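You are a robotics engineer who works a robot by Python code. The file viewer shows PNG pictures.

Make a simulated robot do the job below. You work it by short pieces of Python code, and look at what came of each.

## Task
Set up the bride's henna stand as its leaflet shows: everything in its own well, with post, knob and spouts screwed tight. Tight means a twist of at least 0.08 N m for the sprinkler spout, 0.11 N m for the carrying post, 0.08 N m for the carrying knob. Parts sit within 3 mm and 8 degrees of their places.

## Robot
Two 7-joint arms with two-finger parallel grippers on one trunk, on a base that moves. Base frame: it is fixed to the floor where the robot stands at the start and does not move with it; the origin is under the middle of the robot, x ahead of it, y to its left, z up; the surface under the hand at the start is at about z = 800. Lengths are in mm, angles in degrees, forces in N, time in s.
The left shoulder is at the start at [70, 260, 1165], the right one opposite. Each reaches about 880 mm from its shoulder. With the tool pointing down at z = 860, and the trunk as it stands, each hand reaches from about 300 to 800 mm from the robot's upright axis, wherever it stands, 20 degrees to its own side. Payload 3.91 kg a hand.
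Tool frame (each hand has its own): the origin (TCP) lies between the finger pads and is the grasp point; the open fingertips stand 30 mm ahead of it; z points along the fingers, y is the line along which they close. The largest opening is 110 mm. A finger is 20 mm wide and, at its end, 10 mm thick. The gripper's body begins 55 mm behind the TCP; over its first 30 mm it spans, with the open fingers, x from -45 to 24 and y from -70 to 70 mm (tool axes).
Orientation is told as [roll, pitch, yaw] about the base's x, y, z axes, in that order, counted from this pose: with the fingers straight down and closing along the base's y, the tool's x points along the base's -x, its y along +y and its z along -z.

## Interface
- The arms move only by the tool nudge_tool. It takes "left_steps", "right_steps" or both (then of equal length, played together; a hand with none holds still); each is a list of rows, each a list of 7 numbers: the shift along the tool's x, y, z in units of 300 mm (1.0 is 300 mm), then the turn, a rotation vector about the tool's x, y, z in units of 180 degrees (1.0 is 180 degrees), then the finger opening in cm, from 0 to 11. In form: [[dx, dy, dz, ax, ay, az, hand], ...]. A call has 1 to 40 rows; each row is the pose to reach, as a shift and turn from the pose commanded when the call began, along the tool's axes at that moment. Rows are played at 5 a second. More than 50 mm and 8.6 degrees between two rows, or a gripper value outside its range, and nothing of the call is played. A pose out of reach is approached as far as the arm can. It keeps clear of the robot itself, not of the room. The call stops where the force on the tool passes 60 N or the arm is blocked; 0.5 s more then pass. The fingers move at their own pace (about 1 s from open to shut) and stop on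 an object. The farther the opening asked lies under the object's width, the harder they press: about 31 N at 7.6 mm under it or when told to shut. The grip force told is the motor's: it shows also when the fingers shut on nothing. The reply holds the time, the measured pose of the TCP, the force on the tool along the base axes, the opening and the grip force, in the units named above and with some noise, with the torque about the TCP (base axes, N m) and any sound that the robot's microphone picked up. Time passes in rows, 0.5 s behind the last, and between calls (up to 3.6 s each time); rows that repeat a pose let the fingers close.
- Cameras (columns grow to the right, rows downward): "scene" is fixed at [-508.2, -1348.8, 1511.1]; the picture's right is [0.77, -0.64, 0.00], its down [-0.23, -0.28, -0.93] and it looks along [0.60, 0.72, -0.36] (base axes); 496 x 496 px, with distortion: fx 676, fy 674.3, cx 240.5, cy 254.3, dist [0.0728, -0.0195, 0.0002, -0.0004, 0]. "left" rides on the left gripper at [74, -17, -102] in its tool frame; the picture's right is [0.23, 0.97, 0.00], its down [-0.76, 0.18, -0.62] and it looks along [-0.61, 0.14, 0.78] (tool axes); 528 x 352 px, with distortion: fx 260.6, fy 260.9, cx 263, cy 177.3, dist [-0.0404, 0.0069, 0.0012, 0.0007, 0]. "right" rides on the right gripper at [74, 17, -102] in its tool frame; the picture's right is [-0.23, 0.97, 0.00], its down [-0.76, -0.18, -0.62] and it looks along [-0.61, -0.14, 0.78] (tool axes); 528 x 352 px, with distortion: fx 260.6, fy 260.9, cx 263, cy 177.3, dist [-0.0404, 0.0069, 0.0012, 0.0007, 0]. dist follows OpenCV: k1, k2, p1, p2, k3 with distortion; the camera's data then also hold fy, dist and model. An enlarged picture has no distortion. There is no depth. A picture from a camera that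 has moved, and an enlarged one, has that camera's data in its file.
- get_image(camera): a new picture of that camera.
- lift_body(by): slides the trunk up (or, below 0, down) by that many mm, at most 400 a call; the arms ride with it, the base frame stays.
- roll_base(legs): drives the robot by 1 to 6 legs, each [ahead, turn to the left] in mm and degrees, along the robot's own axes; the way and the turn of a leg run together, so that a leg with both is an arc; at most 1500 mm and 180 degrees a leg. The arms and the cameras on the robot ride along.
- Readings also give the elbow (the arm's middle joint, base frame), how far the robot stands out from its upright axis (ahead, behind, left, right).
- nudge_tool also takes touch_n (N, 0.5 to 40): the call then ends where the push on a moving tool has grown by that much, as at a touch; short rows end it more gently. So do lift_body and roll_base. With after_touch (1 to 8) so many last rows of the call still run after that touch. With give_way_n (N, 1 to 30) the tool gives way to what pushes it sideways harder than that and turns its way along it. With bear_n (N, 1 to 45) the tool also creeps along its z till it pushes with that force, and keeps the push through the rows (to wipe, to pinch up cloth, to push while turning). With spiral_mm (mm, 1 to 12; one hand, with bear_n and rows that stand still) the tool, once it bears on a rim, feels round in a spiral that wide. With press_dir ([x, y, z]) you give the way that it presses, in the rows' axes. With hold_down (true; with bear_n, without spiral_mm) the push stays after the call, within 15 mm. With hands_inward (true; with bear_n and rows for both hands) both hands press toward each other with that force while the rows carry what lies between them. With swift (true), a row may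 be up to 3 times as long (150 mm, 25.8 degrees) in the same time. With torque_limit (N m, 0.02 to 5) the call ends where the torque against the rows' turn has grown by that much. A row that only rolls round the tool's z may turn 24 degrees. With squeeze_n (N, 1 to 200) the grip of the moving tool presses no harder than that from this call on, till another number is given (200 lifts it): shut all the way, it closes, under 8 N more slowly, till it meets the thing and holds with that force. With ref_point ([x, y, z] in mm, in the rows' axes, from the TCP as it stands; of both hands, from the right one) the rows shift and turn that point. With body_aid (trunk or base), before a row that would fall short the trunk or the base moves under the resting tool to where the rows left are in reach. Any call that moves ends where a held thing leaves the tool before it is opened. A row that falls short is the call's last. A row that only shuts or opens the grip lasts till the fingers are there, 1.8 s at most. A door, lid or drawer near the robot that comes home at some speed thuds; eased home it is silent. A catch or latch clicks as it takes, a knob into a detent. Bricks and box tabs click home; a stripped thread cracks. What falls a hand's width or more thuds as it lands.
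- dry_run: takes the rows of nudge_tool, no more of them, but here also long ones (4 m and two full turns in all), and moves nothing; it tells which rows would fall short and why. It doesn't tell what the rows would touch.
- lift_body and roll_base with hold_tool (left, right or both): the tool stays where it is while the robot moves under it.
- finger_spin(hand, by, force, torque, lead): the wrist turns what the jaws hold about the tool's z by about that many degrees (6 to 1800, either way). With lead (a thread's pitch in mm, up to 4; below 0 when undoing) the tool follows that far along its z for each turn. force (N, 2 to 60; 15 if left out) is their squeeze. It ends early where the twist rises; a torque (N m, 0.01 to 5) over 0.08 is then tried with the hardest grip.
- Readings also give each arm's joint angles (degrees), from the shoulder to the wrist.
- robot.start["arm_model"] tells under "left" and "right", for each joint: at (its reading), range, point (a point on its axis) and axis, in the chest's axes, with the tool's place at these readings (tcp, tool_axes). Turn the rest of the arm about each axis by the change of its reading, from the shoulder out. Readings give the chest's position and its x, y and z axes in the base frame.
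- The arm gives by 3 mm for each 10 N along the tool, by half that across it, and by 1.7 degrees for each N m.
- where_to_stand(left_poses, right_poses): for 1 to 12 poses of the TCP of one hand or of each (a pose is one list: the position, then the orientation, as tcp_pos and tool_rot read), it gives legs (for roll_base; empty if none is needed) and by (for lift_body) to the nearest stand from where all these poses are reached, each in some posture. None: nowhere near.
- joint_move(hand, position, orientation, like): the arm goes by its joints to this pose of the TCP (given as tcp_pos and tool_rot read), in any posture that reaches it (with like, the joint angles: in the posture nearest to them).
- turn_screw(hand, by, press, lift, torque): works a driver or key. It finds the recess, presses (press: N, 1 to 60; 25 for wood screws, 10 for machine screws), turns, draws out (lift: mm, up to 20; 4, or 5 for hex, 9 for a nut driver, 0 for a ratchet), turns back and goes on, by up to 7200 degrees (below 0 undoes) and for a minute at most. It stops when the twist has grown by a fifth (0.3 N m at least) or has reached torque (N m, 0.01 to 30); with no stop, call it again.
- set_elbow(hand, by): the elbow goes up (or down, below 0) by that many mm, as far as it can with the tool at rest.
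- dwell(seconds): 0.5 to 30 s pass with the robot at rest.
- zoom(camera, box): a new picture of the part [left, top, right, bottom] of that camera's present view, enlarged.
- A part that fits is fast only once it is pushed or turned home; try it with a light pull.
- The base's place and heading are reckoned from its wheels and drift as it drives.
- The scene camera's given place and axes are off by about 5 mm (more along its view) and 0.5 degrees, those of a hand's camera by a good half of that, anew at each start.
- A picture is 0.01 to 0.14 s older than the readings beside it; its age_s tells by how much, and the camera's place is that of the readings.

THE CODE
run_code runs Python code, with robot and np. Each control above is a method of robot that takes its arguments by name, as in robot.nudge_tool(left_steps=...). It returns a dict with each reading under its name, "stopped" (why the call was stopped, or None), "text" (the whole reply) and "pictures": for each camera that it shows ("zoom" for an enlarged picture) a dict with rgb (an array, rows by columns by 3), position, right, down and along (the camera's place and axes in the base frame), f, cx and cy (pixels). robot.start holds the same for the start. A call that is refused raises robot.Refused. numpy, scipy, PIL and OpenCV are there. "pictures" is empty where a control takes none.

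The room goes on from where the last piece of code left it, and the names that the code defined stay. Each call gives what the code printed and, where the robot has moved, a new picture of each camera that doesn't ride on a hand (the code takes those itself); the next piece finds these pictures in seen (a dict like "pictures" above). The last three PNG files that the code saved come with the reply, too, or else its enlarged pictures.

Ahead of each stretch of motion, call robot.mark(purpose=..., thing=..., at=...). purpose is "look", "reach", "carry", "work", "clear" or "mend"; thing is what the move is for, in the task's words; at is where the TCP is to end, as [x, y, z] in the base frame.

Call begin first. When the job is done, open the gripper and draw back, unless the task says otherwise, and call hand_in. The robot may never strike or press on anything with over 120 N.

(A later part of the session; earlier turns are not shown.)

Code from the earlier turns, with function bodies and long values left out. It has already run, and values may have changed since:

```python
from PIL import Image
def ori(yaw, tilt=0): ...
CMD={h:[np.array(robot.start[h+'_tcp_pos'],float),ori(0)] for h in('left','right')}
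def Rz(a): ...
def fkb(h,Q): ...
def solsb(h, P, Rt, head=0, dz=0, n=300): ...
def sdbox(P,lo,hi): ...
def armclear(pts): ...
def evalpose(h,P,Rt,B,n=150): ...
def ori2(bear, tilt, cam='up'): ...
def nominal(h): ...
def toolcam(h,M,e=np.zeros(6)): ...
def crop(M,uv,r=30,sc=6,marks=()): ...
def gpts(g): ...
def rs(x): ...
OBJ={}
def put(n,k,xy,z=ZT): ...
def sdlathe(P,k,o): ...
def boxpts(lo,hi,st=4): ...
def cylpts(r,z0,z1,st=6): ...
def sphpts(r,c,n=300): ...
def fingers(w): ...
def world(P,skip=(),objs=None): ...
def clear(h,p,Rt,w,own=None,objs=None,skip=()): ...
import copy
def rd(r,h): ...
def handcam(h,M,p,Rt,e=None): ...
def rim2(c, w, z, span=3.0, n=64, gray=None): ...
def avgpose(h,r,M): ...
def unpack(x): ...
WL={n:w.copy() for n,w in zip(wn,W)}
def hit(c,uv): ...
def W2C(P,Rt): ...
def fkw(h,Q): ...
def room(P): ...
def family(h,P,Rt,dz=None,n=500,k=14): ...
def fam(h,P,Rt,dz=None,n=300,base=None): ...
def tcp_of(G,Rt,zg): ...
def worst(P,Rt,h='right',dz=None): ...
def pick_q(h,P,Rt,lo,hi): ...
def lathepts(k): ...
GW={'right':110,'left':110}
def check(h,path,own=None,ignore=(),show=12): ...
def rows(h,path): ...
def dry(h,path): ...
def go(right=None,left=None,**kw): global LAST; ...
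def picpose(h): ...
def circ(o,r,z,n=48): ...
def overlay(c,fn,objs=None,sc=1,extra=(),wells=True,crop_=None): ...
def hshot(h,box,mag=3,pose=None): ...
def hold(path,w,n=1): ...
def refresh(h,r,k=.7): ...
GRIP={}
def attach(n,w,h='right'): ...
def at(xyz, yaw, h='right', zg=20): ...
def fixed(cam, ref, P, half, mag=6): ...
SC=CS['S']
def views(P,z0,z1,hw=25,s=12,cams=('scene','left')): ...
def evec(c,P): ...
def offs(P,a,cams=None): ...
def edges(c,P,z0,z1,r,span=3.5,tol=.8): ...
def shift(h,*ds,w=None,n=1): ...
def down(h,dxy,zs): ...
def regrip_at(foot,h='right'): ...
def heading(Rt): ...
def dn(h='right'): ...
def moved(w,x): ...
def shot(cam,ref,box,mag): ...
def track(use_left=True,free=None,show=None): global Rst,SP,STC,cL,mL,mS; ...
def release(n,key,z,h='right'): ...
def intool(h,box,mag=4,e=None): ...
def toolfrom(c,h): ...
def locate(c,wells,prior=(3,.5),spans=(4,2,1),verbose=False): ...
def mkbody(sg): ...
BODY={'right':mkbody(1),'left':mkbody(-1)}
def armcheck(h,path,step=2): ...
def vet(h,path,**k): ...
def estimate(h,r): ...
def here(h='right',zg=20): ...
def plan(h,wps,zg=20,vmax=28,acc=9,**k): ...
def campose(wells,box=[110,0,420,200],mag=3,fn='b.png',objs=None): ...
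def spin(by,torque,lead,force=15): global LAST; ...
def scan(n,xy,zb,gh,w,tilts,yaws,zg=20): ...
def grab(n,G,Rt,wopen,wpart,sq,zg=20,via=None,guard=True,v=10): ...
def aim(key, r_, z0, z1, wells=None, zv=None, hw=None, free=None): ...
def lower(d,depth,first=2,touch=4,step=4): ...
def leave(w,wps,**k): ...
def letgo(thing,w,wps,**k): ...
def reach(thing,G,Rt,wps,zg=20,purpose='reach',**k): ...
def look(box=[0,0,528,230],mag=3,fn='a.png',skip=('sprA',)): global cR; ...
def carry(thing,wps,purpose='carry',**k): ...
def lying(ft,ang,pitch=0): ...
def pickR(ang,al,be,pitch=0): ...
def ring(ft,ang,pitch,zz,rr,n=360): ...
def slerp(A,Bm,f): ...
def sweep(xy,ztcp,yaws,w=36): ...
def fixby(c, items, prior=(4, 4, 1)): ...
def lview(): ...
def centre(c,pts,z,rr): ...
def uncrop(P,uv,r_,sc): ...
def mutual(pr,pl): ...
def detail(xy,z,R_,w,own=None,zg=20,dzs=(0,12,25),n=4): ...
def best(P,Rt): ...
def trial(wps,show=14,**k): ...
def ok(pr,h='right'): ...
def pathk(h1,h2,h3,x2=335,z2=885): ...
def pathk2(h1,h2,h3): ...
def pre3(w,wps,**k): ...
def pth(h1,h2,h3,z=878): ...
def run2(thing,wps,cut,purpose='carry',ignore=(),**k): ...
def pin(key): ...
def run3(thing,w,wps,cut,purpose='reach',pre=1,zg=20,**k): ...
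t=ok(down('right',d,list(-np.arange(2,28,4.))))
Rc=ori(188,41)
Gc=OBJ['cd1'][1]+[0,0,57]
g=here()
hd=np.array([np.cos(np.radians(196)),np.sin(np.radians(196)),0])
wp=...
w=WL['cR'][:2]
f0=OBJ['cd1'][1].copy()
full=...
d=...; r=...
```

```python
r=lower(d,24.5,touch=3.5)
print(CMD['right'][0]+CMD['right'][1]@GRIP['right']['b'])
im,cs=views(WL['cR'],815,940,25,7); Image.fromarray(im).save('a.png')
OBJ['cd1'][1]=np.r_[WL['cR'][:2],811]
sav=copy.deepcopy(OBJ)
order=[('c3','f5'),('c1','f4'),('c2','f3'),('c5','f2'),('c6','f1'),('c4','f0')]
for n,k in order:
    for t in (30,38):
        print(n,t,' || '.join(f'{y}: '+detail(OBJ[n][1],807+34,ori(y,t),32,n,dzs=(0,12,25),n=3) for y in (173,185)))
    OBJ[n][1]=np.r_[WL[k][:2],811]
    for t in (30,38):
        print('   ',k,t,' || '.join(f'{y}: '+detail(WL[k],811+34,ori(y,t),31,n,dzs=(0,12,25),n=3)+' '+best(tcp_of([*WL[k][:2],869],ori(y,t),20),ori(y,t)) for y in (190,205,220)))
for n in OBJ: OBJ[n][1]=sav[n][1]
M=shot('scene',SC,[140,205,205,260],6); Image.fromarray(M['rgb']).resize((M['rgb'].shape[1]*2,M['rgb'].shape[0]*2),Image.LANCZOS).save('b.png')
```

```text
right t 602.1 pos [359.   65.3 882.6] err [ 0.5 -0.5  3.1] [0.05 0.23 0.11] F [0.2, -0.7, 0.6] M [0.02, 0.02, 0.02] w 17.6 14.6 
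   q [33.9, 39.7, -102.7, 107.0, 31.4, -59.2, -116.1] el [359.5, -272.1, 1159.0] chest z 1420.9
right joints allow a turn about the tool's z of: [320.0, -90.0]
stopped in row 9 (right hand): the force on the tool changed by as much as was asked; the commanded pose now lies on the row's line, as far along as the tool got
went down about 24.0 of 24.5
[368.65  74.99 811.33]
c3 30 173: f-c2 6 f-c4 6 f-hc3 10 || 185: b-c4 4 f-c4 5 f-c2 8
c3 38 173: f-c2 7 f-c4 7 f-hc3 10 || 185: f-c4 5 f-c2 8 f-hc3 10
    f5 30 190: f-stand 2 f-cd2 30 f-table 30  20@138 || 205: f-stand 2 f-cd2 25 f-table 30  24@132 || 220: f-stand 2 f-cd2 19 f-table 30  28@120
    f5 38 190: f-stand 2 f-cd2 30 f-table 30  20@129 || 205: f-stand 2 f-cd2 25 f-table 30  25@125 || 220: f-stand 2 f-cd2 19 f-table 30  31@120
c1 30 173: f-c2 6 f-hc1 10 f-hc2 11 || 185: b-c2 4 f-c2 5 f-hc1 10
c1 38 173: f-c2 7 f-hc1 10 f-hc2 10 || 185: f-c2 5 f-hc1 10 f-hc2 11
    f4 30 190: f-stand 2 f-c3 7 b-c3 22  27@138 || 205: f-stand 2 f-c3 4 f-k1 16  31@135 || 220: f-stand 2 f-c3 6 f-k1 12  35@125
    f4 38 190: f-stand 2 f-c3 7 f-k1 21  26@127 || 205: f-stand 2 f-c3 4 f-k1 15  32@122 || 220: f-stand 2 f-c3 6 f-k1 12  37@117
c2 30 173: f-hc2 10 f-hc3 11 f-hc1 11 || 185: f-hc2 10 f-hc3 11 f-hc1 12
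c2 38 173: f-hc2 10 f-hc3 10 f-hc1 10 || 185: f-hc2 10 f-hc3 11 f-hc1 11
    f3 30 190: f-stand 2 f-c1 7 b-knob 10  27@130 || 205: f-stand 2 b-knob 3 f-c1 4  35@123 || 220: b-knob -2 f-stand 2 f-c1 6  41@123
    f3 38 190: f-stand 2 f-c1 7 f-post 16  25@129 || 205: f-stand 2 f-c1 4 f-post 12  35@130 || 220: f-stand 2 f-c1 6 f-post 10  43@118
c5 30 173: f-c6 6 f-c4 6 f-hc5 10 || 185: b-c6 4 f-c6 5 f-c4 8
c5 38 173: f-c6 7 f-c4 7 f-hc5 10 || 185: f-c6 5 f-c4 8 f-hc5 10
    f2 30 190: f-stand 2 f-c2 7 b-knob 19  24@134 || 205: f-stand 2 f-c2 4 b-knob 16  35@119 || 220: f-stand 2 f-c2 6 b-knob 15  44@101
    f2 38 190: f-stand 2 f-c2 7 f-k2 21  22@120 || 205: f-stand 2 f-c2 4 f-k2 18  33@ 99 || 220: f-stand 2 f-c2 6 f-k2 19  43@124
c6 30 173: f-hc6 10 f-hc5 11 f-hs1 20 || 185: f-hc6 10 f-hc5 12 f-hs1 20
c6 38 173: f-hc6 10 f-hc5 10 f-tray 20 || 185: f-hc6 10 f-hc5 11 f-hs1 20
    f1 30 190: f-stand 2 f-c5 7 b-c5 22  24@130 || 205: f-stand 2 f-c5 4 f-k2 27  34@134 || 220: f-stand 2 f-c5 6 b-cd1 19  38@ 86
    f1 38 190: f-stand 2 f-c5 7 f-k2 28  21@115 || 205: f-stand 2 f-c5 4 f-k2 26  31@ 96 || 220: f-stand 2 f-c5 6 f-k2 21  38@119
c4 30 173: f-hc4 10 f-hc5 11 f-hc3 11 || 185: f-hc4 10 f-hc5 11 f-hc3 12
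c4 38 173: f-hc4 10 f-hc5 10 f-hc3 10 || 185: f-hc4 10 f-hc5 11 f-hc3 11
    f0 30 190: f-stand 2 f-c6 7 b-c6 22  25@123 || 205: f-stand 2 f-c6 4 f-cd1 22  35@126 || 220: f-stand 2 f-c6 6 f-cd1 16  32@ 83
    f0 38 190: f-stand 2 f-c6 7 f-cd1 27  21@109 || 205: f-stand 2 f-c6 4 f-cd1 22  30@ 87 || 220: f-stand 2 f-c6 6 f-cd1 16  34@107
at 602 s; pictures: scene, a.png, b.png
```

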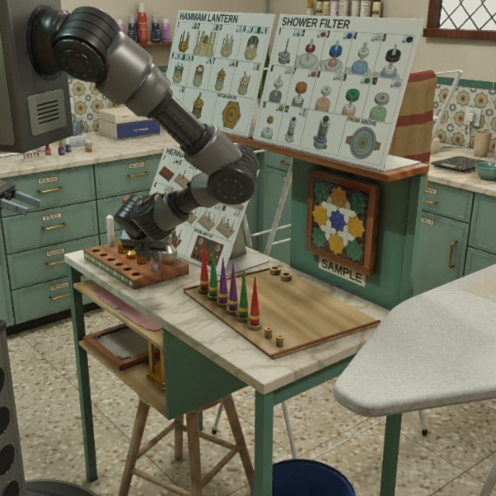

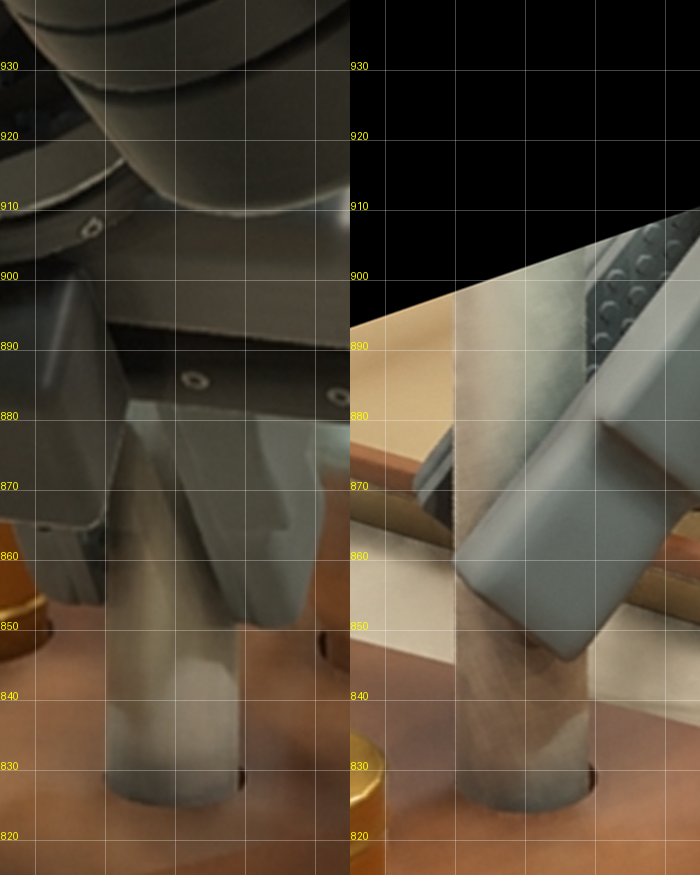

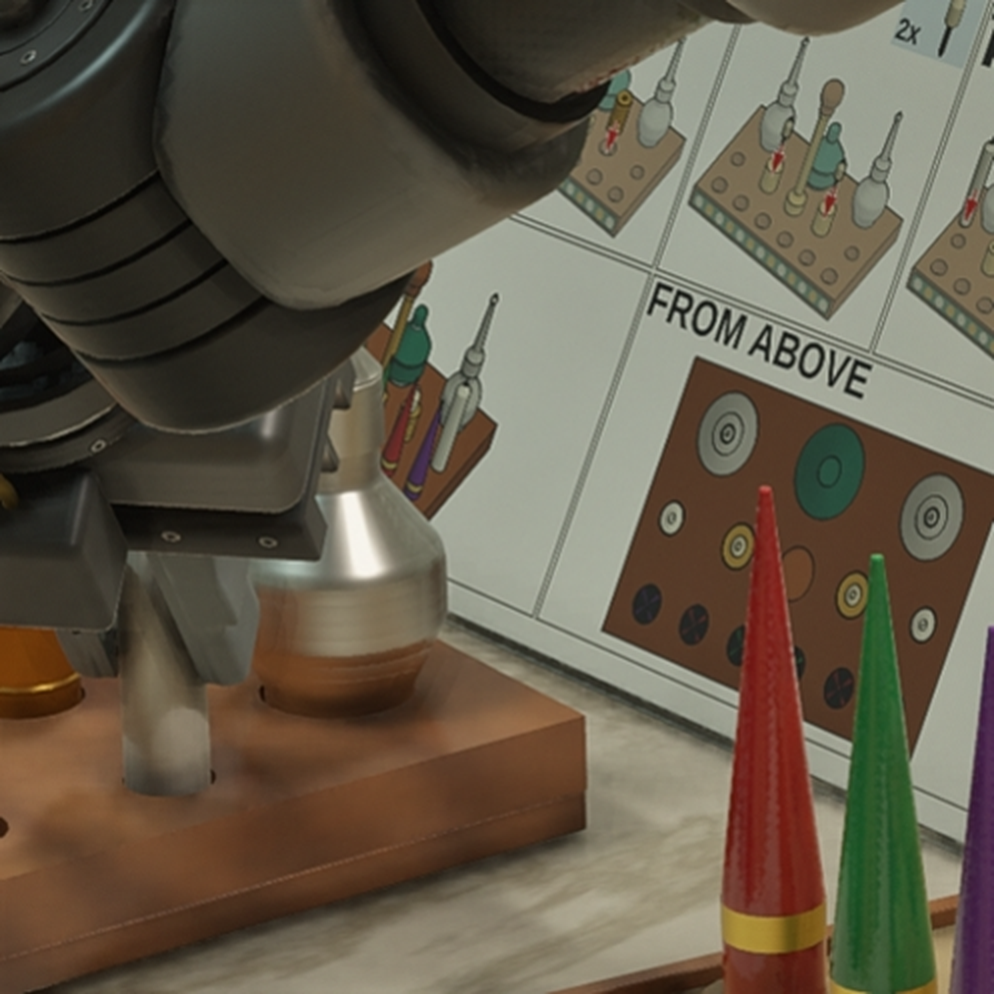

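```python
release('cd1','cR',811)
ims=[views(OBJ[n][1],800,940,18,7,cams=('scene',))[0] for n in ('c1','c2','c3','c4','c5','c6')]; Image.fromarray(np.hstack(ims)).save('a.png')
sav=copy.deepcopy(OBJ)
def near(xy,z,R_,w,own,zg=24,dzs=(0,12,25)):
    d={}
    for dz in dzs:
        P_=tcp_of([*xy[:2],z+dz],R_,zg)
        for part,pts in (('b',BODY['right']),('f',fingers(w if dz==0 else 21))):
            for k,v in world(pts@R_.T+P_,(own,'stand')).items(): d[part+k]=min(v,d.get(part+k,1e9))
    k=min(d,key=d.get); return f'{d[k]:.0f}{k}'
for n,k in order:
    OBJ[n][1]=np.r_[WL[k][:2],811]
    for t in (36,42):
        print(k,t,' '.join(f'{y}:'+near(WL[k],811+32.5,ori(y,t),30,n) for y in (185,195,215,225,235,245)))
for n in OBJ: OBJ[n][1]=sav[n][1]
```

```text
f5 36 185:32ftable 195:30fcd2 215:24fcd2 225:20fcd2 235:17fcd2 245:15fcd2
f5 42 185:31ftable 195:30fcd2 215:24fcd2 225:20fcd2 235:17fcd2 245:15fcd2
f4 36 185:8fc3 195:6fc3 215:7fc3 225:10fc3 235:13bpost 245:4bknob
f4 42 185:8fc3 195:6fc3 215:7fc3 225:10fc3 235:14fk1 245:8bpost
f3 36 185:8fc1 195:6fc1 215:7fc1 225:9bknob 235:4bknob 245:2bknob
f3 42 185:8fc1 195:6fc1 215:7fc1 225:10fc1 235:14fpost 245:9bknob
f2 36 185:8fc2 195:6fc2 215:7fc2 225:10fc2 235:14fc2 245:16fpost
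f2 42 185:8fc2 195:6fc2 215:7fc2 225:10fc2 235:14fc2 245:17fpost
f1 36 185:8fc5 195:6fc5 215:7fc5 225:10fc5 235:12bcd1 245:3bcd1
f1 42 185:8fc5 195:6fc5 215:7fc5 225:10fc5 235:14fc5 245:6bcd1
f0 36 185:8fc6 195:6fc6 215:7fc6 225:10fc6 235:14fc6 245:15fcd1
f0 42 185:8fc6 195:6fc6 215:7fc6 225:10fc6 235:14fc6 245:15fcd1
at 602 s; pictures: a.png
```

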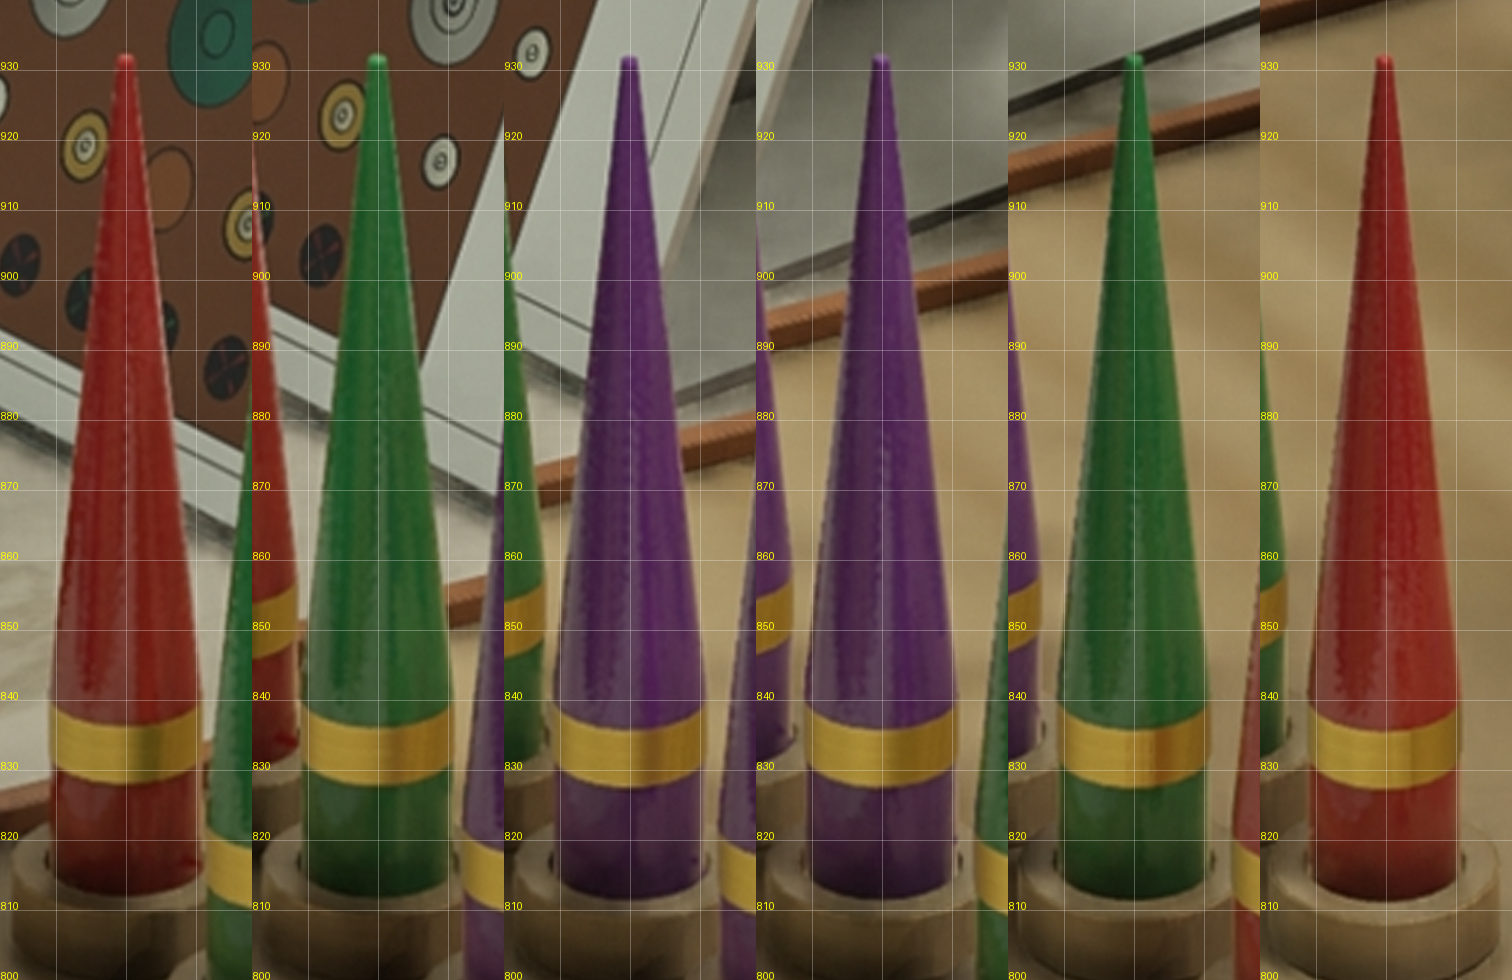

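```python
g=here('right',24); R0=CMD['right'][1]; hd=np.array([np.cos(np.radians(222)),np.sin(np.radians(222)),0])
def tocone(n,y,t,first,zg=24):
    R_=ori(y,t); G_=OBJ[n][1]+[0,0,32.5]; H_=G_-48*R_[:,2]; hv=np.array([np.cos(np.radians(y)),np.sin(np.radians(y)),0])
    return first+[(H_+32*hv+[0,28,10],ori(y+12,t),31,26),(H_,R_,31,0,20)],G_,R_
first=[(g+46*hd+[0,0,22],ori(222,41),31,16,15)]
for n in ('c1','c2','c3','c4','c5','c6'):
    out=[]
    for y,t in ((174,42),(180,42),(188,42),(174,36),(180,36),(200,42)):
        wp,G_,R_=tocone(n,y,t,first); pr=plan('right',wp+[(G_,R_,31,0,13),(G_+[0,0,20],R_,31,0,13)],zg=24,vmax=30); out.append(f'{y}/{t}:'+ok(pr))
    print(n,' | '.join(out))
```

```text
c1 174/42:13x9:j5, 7 | 180/42:OK | 188/42:OK | 174/36:13x9:j5, 7 | 180/36:OK | 200/42:OK
c2 174/42:OK | 180/42:OK | 188/42:OK | 174/36:OK | 180/36:OK | 200/42:OK
c3 174/42:OK | 180/42:OK | 188/42:OK | 174/36:OK | 180/36:OK | 200/42:OK
c4 174/42:OK | 180/42:OK | 188/42:OK | 174/36:OK | 180/36:OK | 200/42:OK
c5 174/42:OK | 180/42:OK | 188/42:OK | 174/36:OK | 180/36:OK | 200/42:OK
c6 174/42:OK | 180/42:OK | 188/42:OK | 174/36:OK | 180/36:OK | 200/42:OK
at 602 s; pictures: scene
```

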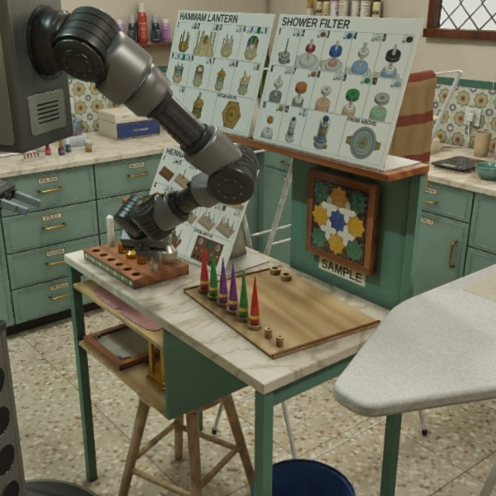

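```python
wp,Gc,Rc=tocone('c3',174,42,first)
pr=pre3(31,wp,zg=24,vmax=28)
r=run3('purple cone',31,wp,1,zg=24,vmax=28)
if r: look([110,0,420,210],4,'a.png',skip=()); im,cs=views(WL['cR'],815,940,25,7); Image.fromarray(im).save('b.png')
```

```text
23 rows; fing-cd1 5.8@1 | fing-c3 18.5@22 | fing-sprA 20.8@0 | fing-c4 21.1@22 | fing-c2 22.3@22 | fing-k2 24.8@0 | fing-stand 24.9@0 | fing-st2 29.3@0 | body-cd1 32.8@0
arm (joint margin/room): 0:37/95 4:29/105 8:21/142 12:18/101 16:17/109 20:21/118 22:22/120
OK
23 rows; fing-cd1 5.8@1 | fing-c3 18.5@22 | fing-sprA 20.8@0 | fing-c4 21.1@22 | fing-c2 22.3@22 | fing-k2 24.8@0 | fing-stand 24.9@0 | fing-st2 29.3@0
right t 607.4 pos [ 357.4 -169.7  891.4] err [-0.7 -0.4 -1.6] [0.08 0.09 0.27] F [-0.5, -0.5, 0.3] M [0.01, 0.01, -0.02] w 30.5 0.0 
   q [-18.7, 35.0, -46.8, 115.5, 76.2, -55.1, -158.2] el [137.1, -391.5, 1109.1] chest z 1420.6
right joints allow a turn about the tool's z of: [350.0, -10.0]
at 607 s; pictures: scene, a.png, b.png
```

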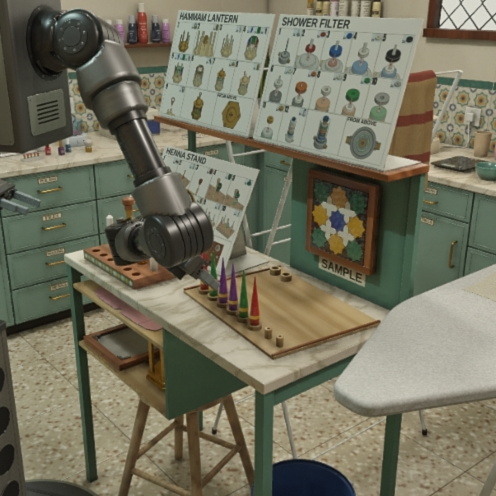

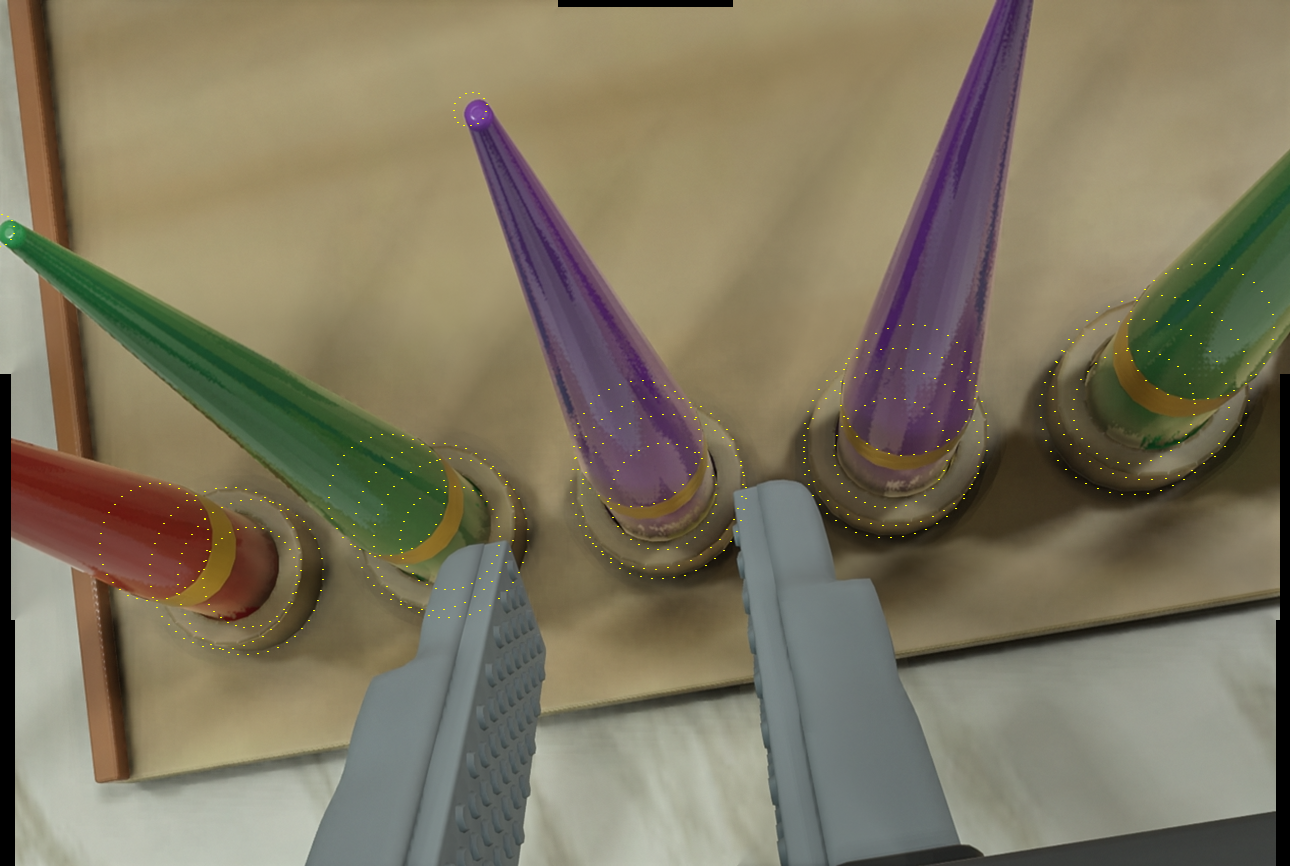

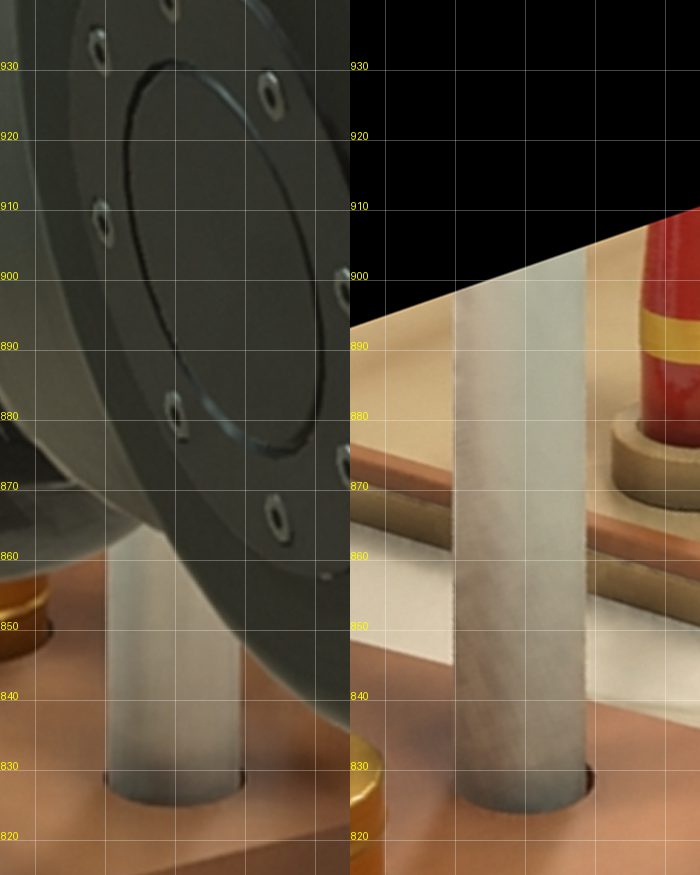

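```python
t=ok(plan('right',[(Gc,Rc,GW['right'],0,12)],zg=24)); print(t)
if t=='OK':
    r=grab('c3',Gc+[0,-.3,0],Rc,GW['right'],21,12,zg=24,v=12)
    look([130,0,400,260],4,'a.png',skip=())
w=WL['f5'][:2]; f0=OBJ['c3'][1].copy()
full=[(*at(f0+[0,0,22],174),0,8,9),(*at(f0+[-58,12,36],184),0,22,18),(*at([335,-70,852],218),0,45),(*at([302,50,858],232),0,50),(*at([296,235,856],226),0,35),(*at([w[0]-10,w[1]-12,850],216),0,10,22),(*at([*w,846],215),0,5,12),(*at([*w,835],215),0,0,6)]
pr=plan('right',full,vmax=34); o=check('right',pr,ignore=('hc3',),show=15); armcheck('right',pr,3); print(ok(pr))
```

```text
OK
6 rows; fing-c3 4.2@5 | fing-c4 8.3@5 | fing-c2 9.6@4 | fing-hc3 11.3@5 | fing-hc4 11.8@5 | fing-hc2 12.1@5 | fing-tray 21.3@5 | fing-table 27.3@5
right t 609.9 pos [ 392.3 -175.6  856.2] err [ 2.3 -2.6 -1.1] [-0.05  0.21  0.13] F [0.3, -1.5, -0.3] M [0.02, -0.02, 0.01] w 30.5 0.1 
   q [-16.9, 37.7, -43.5, 106.1, 57.1, -54.9, -138.6] el [160.1, -398.1, 1117.5] chest z 1420.5
right joints allow a turn about the tool's z of: [250.0, -40.0]
right t 611.0 pos [ 392.3 -175.5  856.2] err [ 2.3 -2.5 -1.1] [ 0.15 -0.02  0.23] F [1.1, 1.5, -0.3] M [0.08, -0.08, 0.07] w 20.9 11.6 
   q [-17.0, 37.8, -43.5, 106.1, 56.9, -54.6, -138.3] el [159.5, -400.4, 1116.0] chest z 1420.5
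right joints allow a turn about the tool's z of: [250.0, -40.0]
foot in tool [-22.2    0.    47.06]
38 rows; load-stand 6.1@37 | load-tray 6.9@0 | load-table 12.9@0 | fing-c4 13.0@0 | fing-c2 14.5@0 | load-hc4 17.6@0 | fing-hc3 17.8@0 | load-hc2 18.4@1 | fing-hc4 19.5@0 | fing-hc2 20.0@0 | fing-cd2 23.2@36 | load-c4 23.6@0 | load-c2 23.9@3 | fing-stand 26.9@37 | fing-tray 27.7@0 | body-c4 30.1@0 | load-cd2 31.7@36 | body-c2 32.0@0 | fing-table 33.7@0 | fing-cd1 34.1@24
arm (joint margin/room): 0:26/155 3:20/169 6:17/147 9:17/192 12:22/195 15:24/152 18:24/145 21:25/120 24:29/112 27:39/114 30:37/144 33:31/168 36:29/175 37:29/176
OK
at 611 s; pictures: scene, a.png
```

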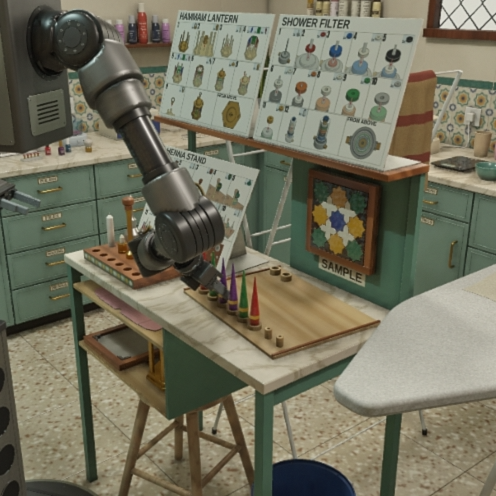

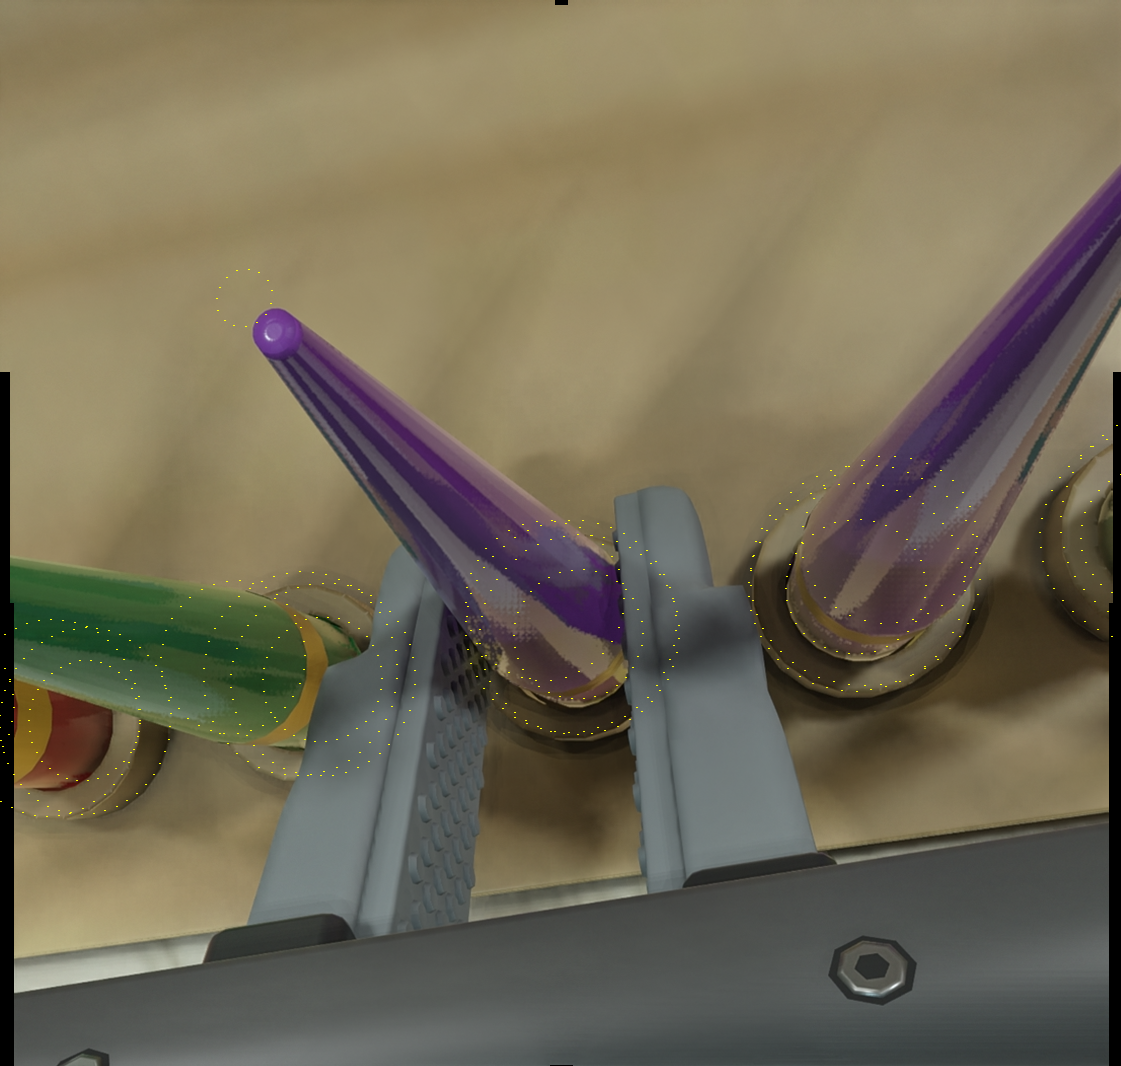

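```python
def cone_aim(k):
    d=aim(k,10.9,838,850,zv=(817,875),hw=22)
    im,cs=views(WL[k],930,965,14,8); 
    return d
r=run2('purple cone',full,4,ignore=('hc3',),vmax=34)
if r:
    d=aim('f5',10.9,838,848,zv=(817,880),hw=22)
    im,cs=views(WL['f5'],820,970,25,6); Image.fromarray(im).save('b.png')
```

```text
38 rows; load-stand 6.1@37 | load-tray 6.9@0 | load-table 12.9@0 | fing-c4 13.0@0 | fing-c2 14.5@0 | load-hc4 17.6@0 | fing-hc3 17.8@0 | load-hc2 18.4@1 | fing-hc4 19.5@0 | fing-hc2 20.0@0 | fing-cd2 23.2@36 | load-c4 23.6@0 | load-c2 23.9@3 | fing-stand 26.9@37 | fing-tray 27.7@0
right t 619.0 pos [309.6 290.2 885.3] err [ 1.9 -1.4  0.5] [-0.1  -0.05 -0.27] F [-0.6, 0.3, 0.0] M [-0.01, 0.04, 0.01] w 20.9 11.7 
   q [24.5, 1.4, -78.2, 76.1, 40.8, -64.1, -141.9] el [224.6, -77.6, 1082.3] chest z 1420.9
right joints allow a turn about the tool's z of: [50.0, -180.0]
stand [ 0.65 -0.86 -0.15] left cam [ 0.15  0.4  -0.24 -0.05  0.01 -0.02] med 0.29
edges [(1.55, 10.45), (0.6, 10.85)] offset xy [ 0.83 -1.82]
at 619 s; pictures: scene, a.png, b.png
```

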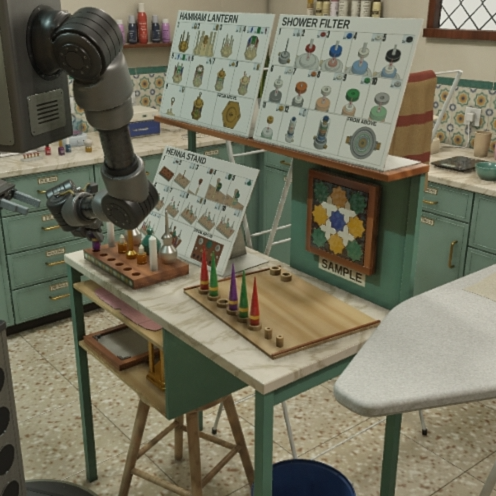

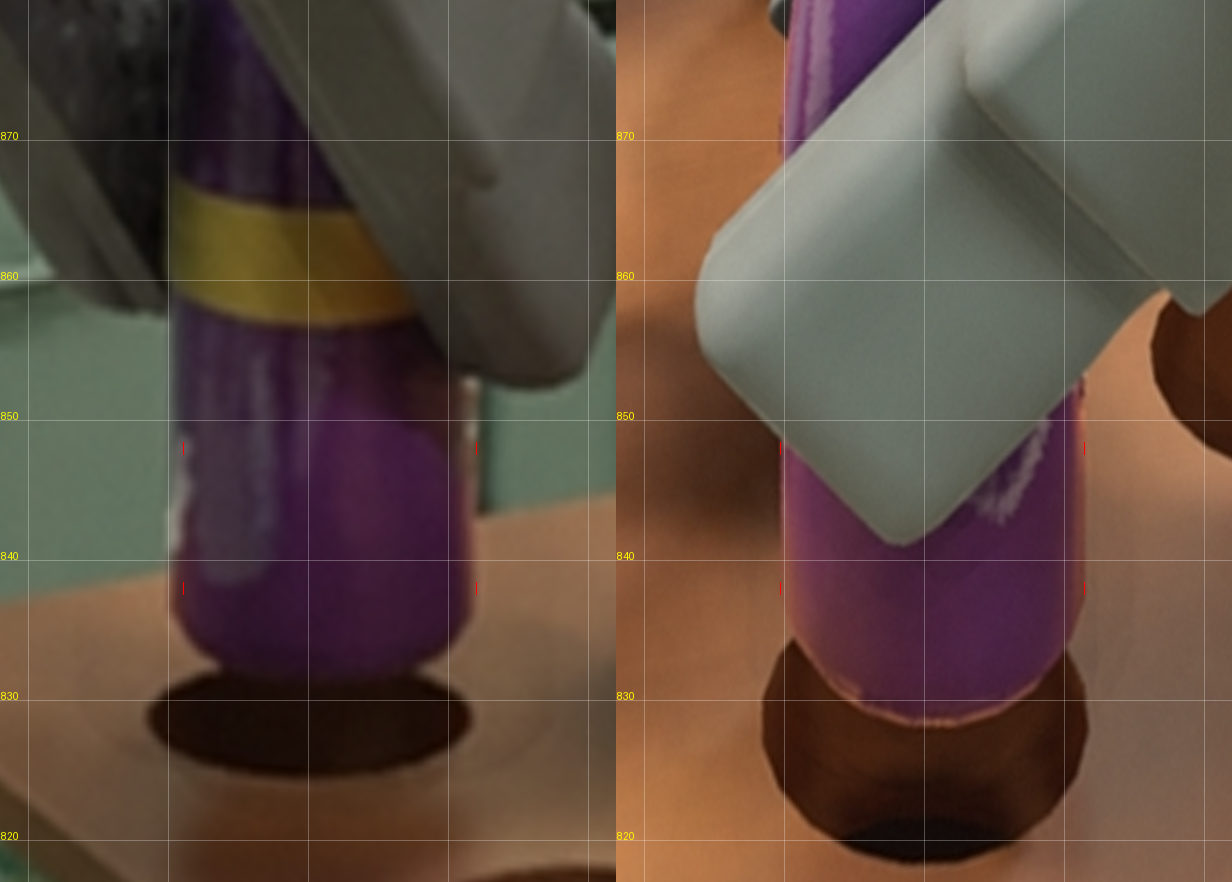

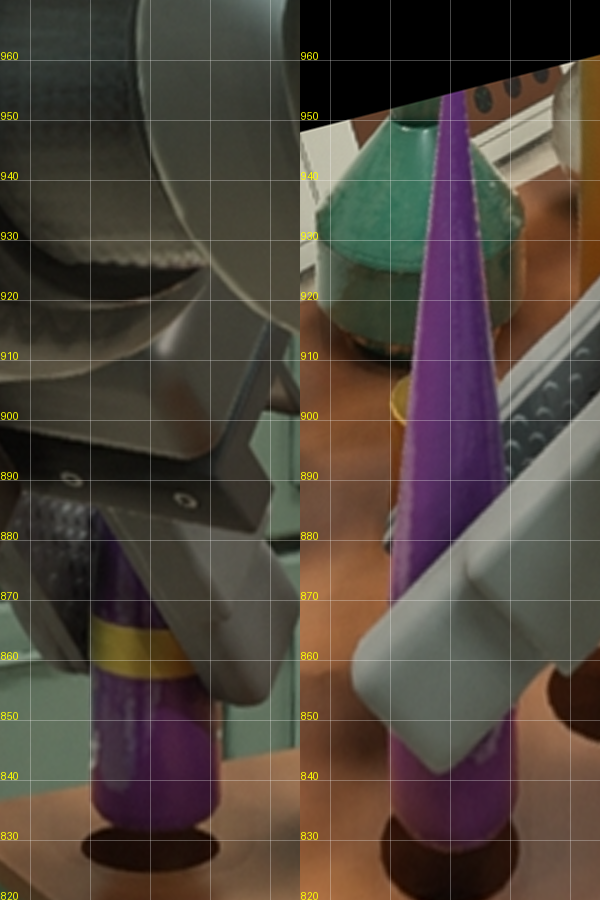

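```python
d=offs(WL['f5'],[1.05,.6]); print(d)
t=ok(down('right',d,list(-np.arange(2,28,4.)))); print(t)
if t=='OK':
    r=lower(d,24,touch=3.5)
    print(CMD['right'][0]+CMD['right'][1]@GRIP['right']['b'])
    im,cs=views(WL['f5'],815,945,25,7); Image.fromarray(im).save('a.png')
```

```text
[ 0.47 -1.42]
OK
right t 621.5 pos [307.1 293.4 861.2] err [-1.4  0.3  3.2] [-0.09 -0.01 -0.08] F [0.8, 0.1, 0.8] M [-0.01, -0.05, 0.0] w 20.9 11.4 
   q [23.3, -0.1, -77.0, 70.4, 37.6, -59.6, -139.0] el [211.9, -70.1, 1077.5] chest z 1420.8
right joints allow a turn about the tool's z of: [40.0, -180.0]
stopped in row 9 (right hand): the force on the tool changed by as much as was asked; the commanded pose now lies on the row's line, as far along as the tool got
went down about 24.0 of 24
[320.89 301.64 811.18]
at 622 s; pictures: scene, a.png
```

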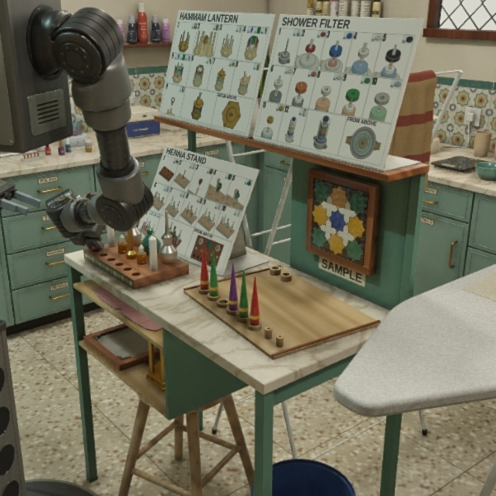

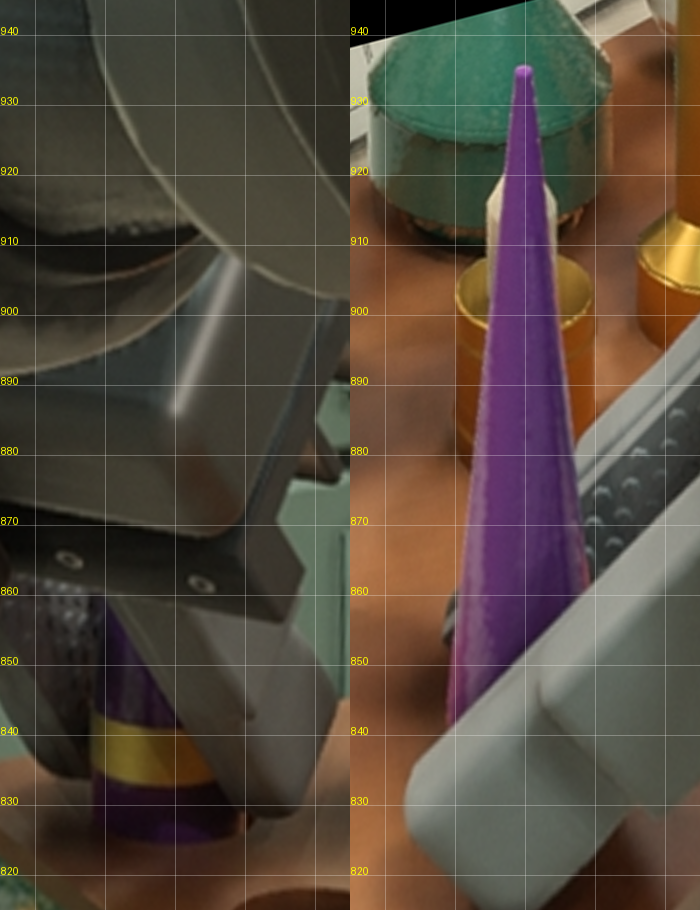

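```python
release('c3','f5',811)
def away(y,dz=24,dd=44,w=30):
    g=here('right',24); hv=np.array([np.cos(np.radians(y)),np.sin(np.radians(y)),0]); return (g+dd*hv+[0,0,dz],ori(y+2,42),w,14,15)
def tocone(n,y,t,first,side=28,zg=24):
    R_=ori(y,t); G_=OBJ[n][1]+[0,0,32.5]; H_=G_-48*R_[:,2]; hv=np.array([np.cos(np.radians(y)),np.sin(np.radians(y)),0])
    P_=H_+[-26,side,10]
    return first+[(P_,ori(y+(228-y)*.25,t),31,24),(H_,R_,31,0,20)],G_,R_
print(' '.join(f'{y}:'+near(OBJ['c6'][1],839.5,ori(y,42),31,'c6') for y in (175,185,205,215,225,235)))
first=[away(215),([292,60,890],ori(230,42),31,60),([322,-120,890],ori(226,42),31,60)]
for y in (180,215,225):
    wp,Gc,Rc=tocone('c6',y,42,first); pr=pre3(30,wp,zg=24,vmax=35); print(y,ok(pr+plan('right',[(Gc,Rc,31,0,13)],zg=24)[-1:]))
```

```text
175:9fc5 185:8fc5 205:8fc5 215:10fc5 225:11fhc6 235:11fhc6
36 rows; fing-stand 3.1@0 | fing-c3 3.3@0 | fing-c6 18.2@35 | fing-cd2 21.1@0 | fing-c5 26.0@35 | body-c3 28.9@0 | fing-table 31.0@0
arm (joint margin/room): 0:27/159 4:31/175 8:32/124 12:25/136 16:23/138 20:23/203 24:24/204 28:19/204 32:21/196 35:23/189
OK
180 OK
28 rows; fing-stand 3.1@0 | fing-c3 3.3@0 | fing-c6 15.4@26 | fing-cd2 21.1@0 | body-c3 28.9@0 | fing-c5 30.5@22 | fing-table 31.0@0
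arm (joint margin/room): 0:27/159 4:31/175 8:33/125 12:25/133 16:23/137 20:26/200 24:17/163 27:19/143
OK
215 OK
28 rows; fing-stand 3.1@0 | fing-c3 3.3@0 | fing-c6 11.7@25 | fing-cd2 21.1@0 | fing-c5 26.8@22 | body-c3 28.9@0 | fing-table 31.0@0
arm (joint margin/room): 0:27/159 4:31/175 8:33/124 12:24/126 16:23/141 20:24/199 24:15/151 27:16/134
OK
225 OK
at 622 s; pictures: scene
```

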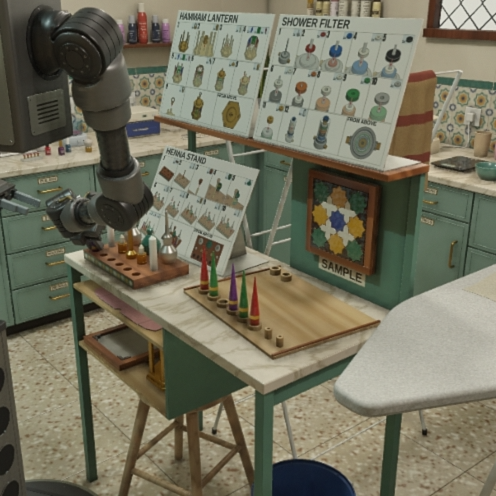

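```python
def tocone(n,y,t,first,side=14,zg=24,back=54):
    R_=ori(y,t); G_=OBJ[n][1]+[0,0,32.5]; H_=G_-back*R_[:,2]
    return first+[(H_+[-30,side,8],ori(y+(228-y)*.25,t),31,20),(H_,R_,31,0,20)],G_,R_
first=[away(215,w=31),([292,60,890],ori(230,42),31,60),([318,-120,890],ori(226,42),31,60)]
wp,Gc,Rc=tocone('c6',215,42,first)
r=run3('red cone',31,wp,1,zg=24,vmax=35)
if r: look([110,0,420,210],4,'a.png',skip=()); im,cs=views(WL['f5'],815,945,25,7); Image.fromarray(im).save('b.png')
```

```text
28 rows; fing-stand 3.1@0 | fing-c3 3.8@0 | fing-cd2 21.1@0 | fing-c6 22.3@27 | body-c3 28.9@0
right t 627.7 pos [ 347.7 -341.5  897.5] err [ 1.6 -0.4  0. ] [0.24 0.05 0.2 ] F [0.6, -0.4, -0.4] M [0.01, 0.01, 0.01] w 30.9 0.0 
   q [2.1, 77.0, -106.4, 101.4, 58.7, -14.3, -109.8] el [292.7, -485.7, 1307.7] chest z 1421.0
right joints allow a turn about the tool's z of: [280.0, -60.0]
at 628 s; pictures: scene, a.png, b.png
```

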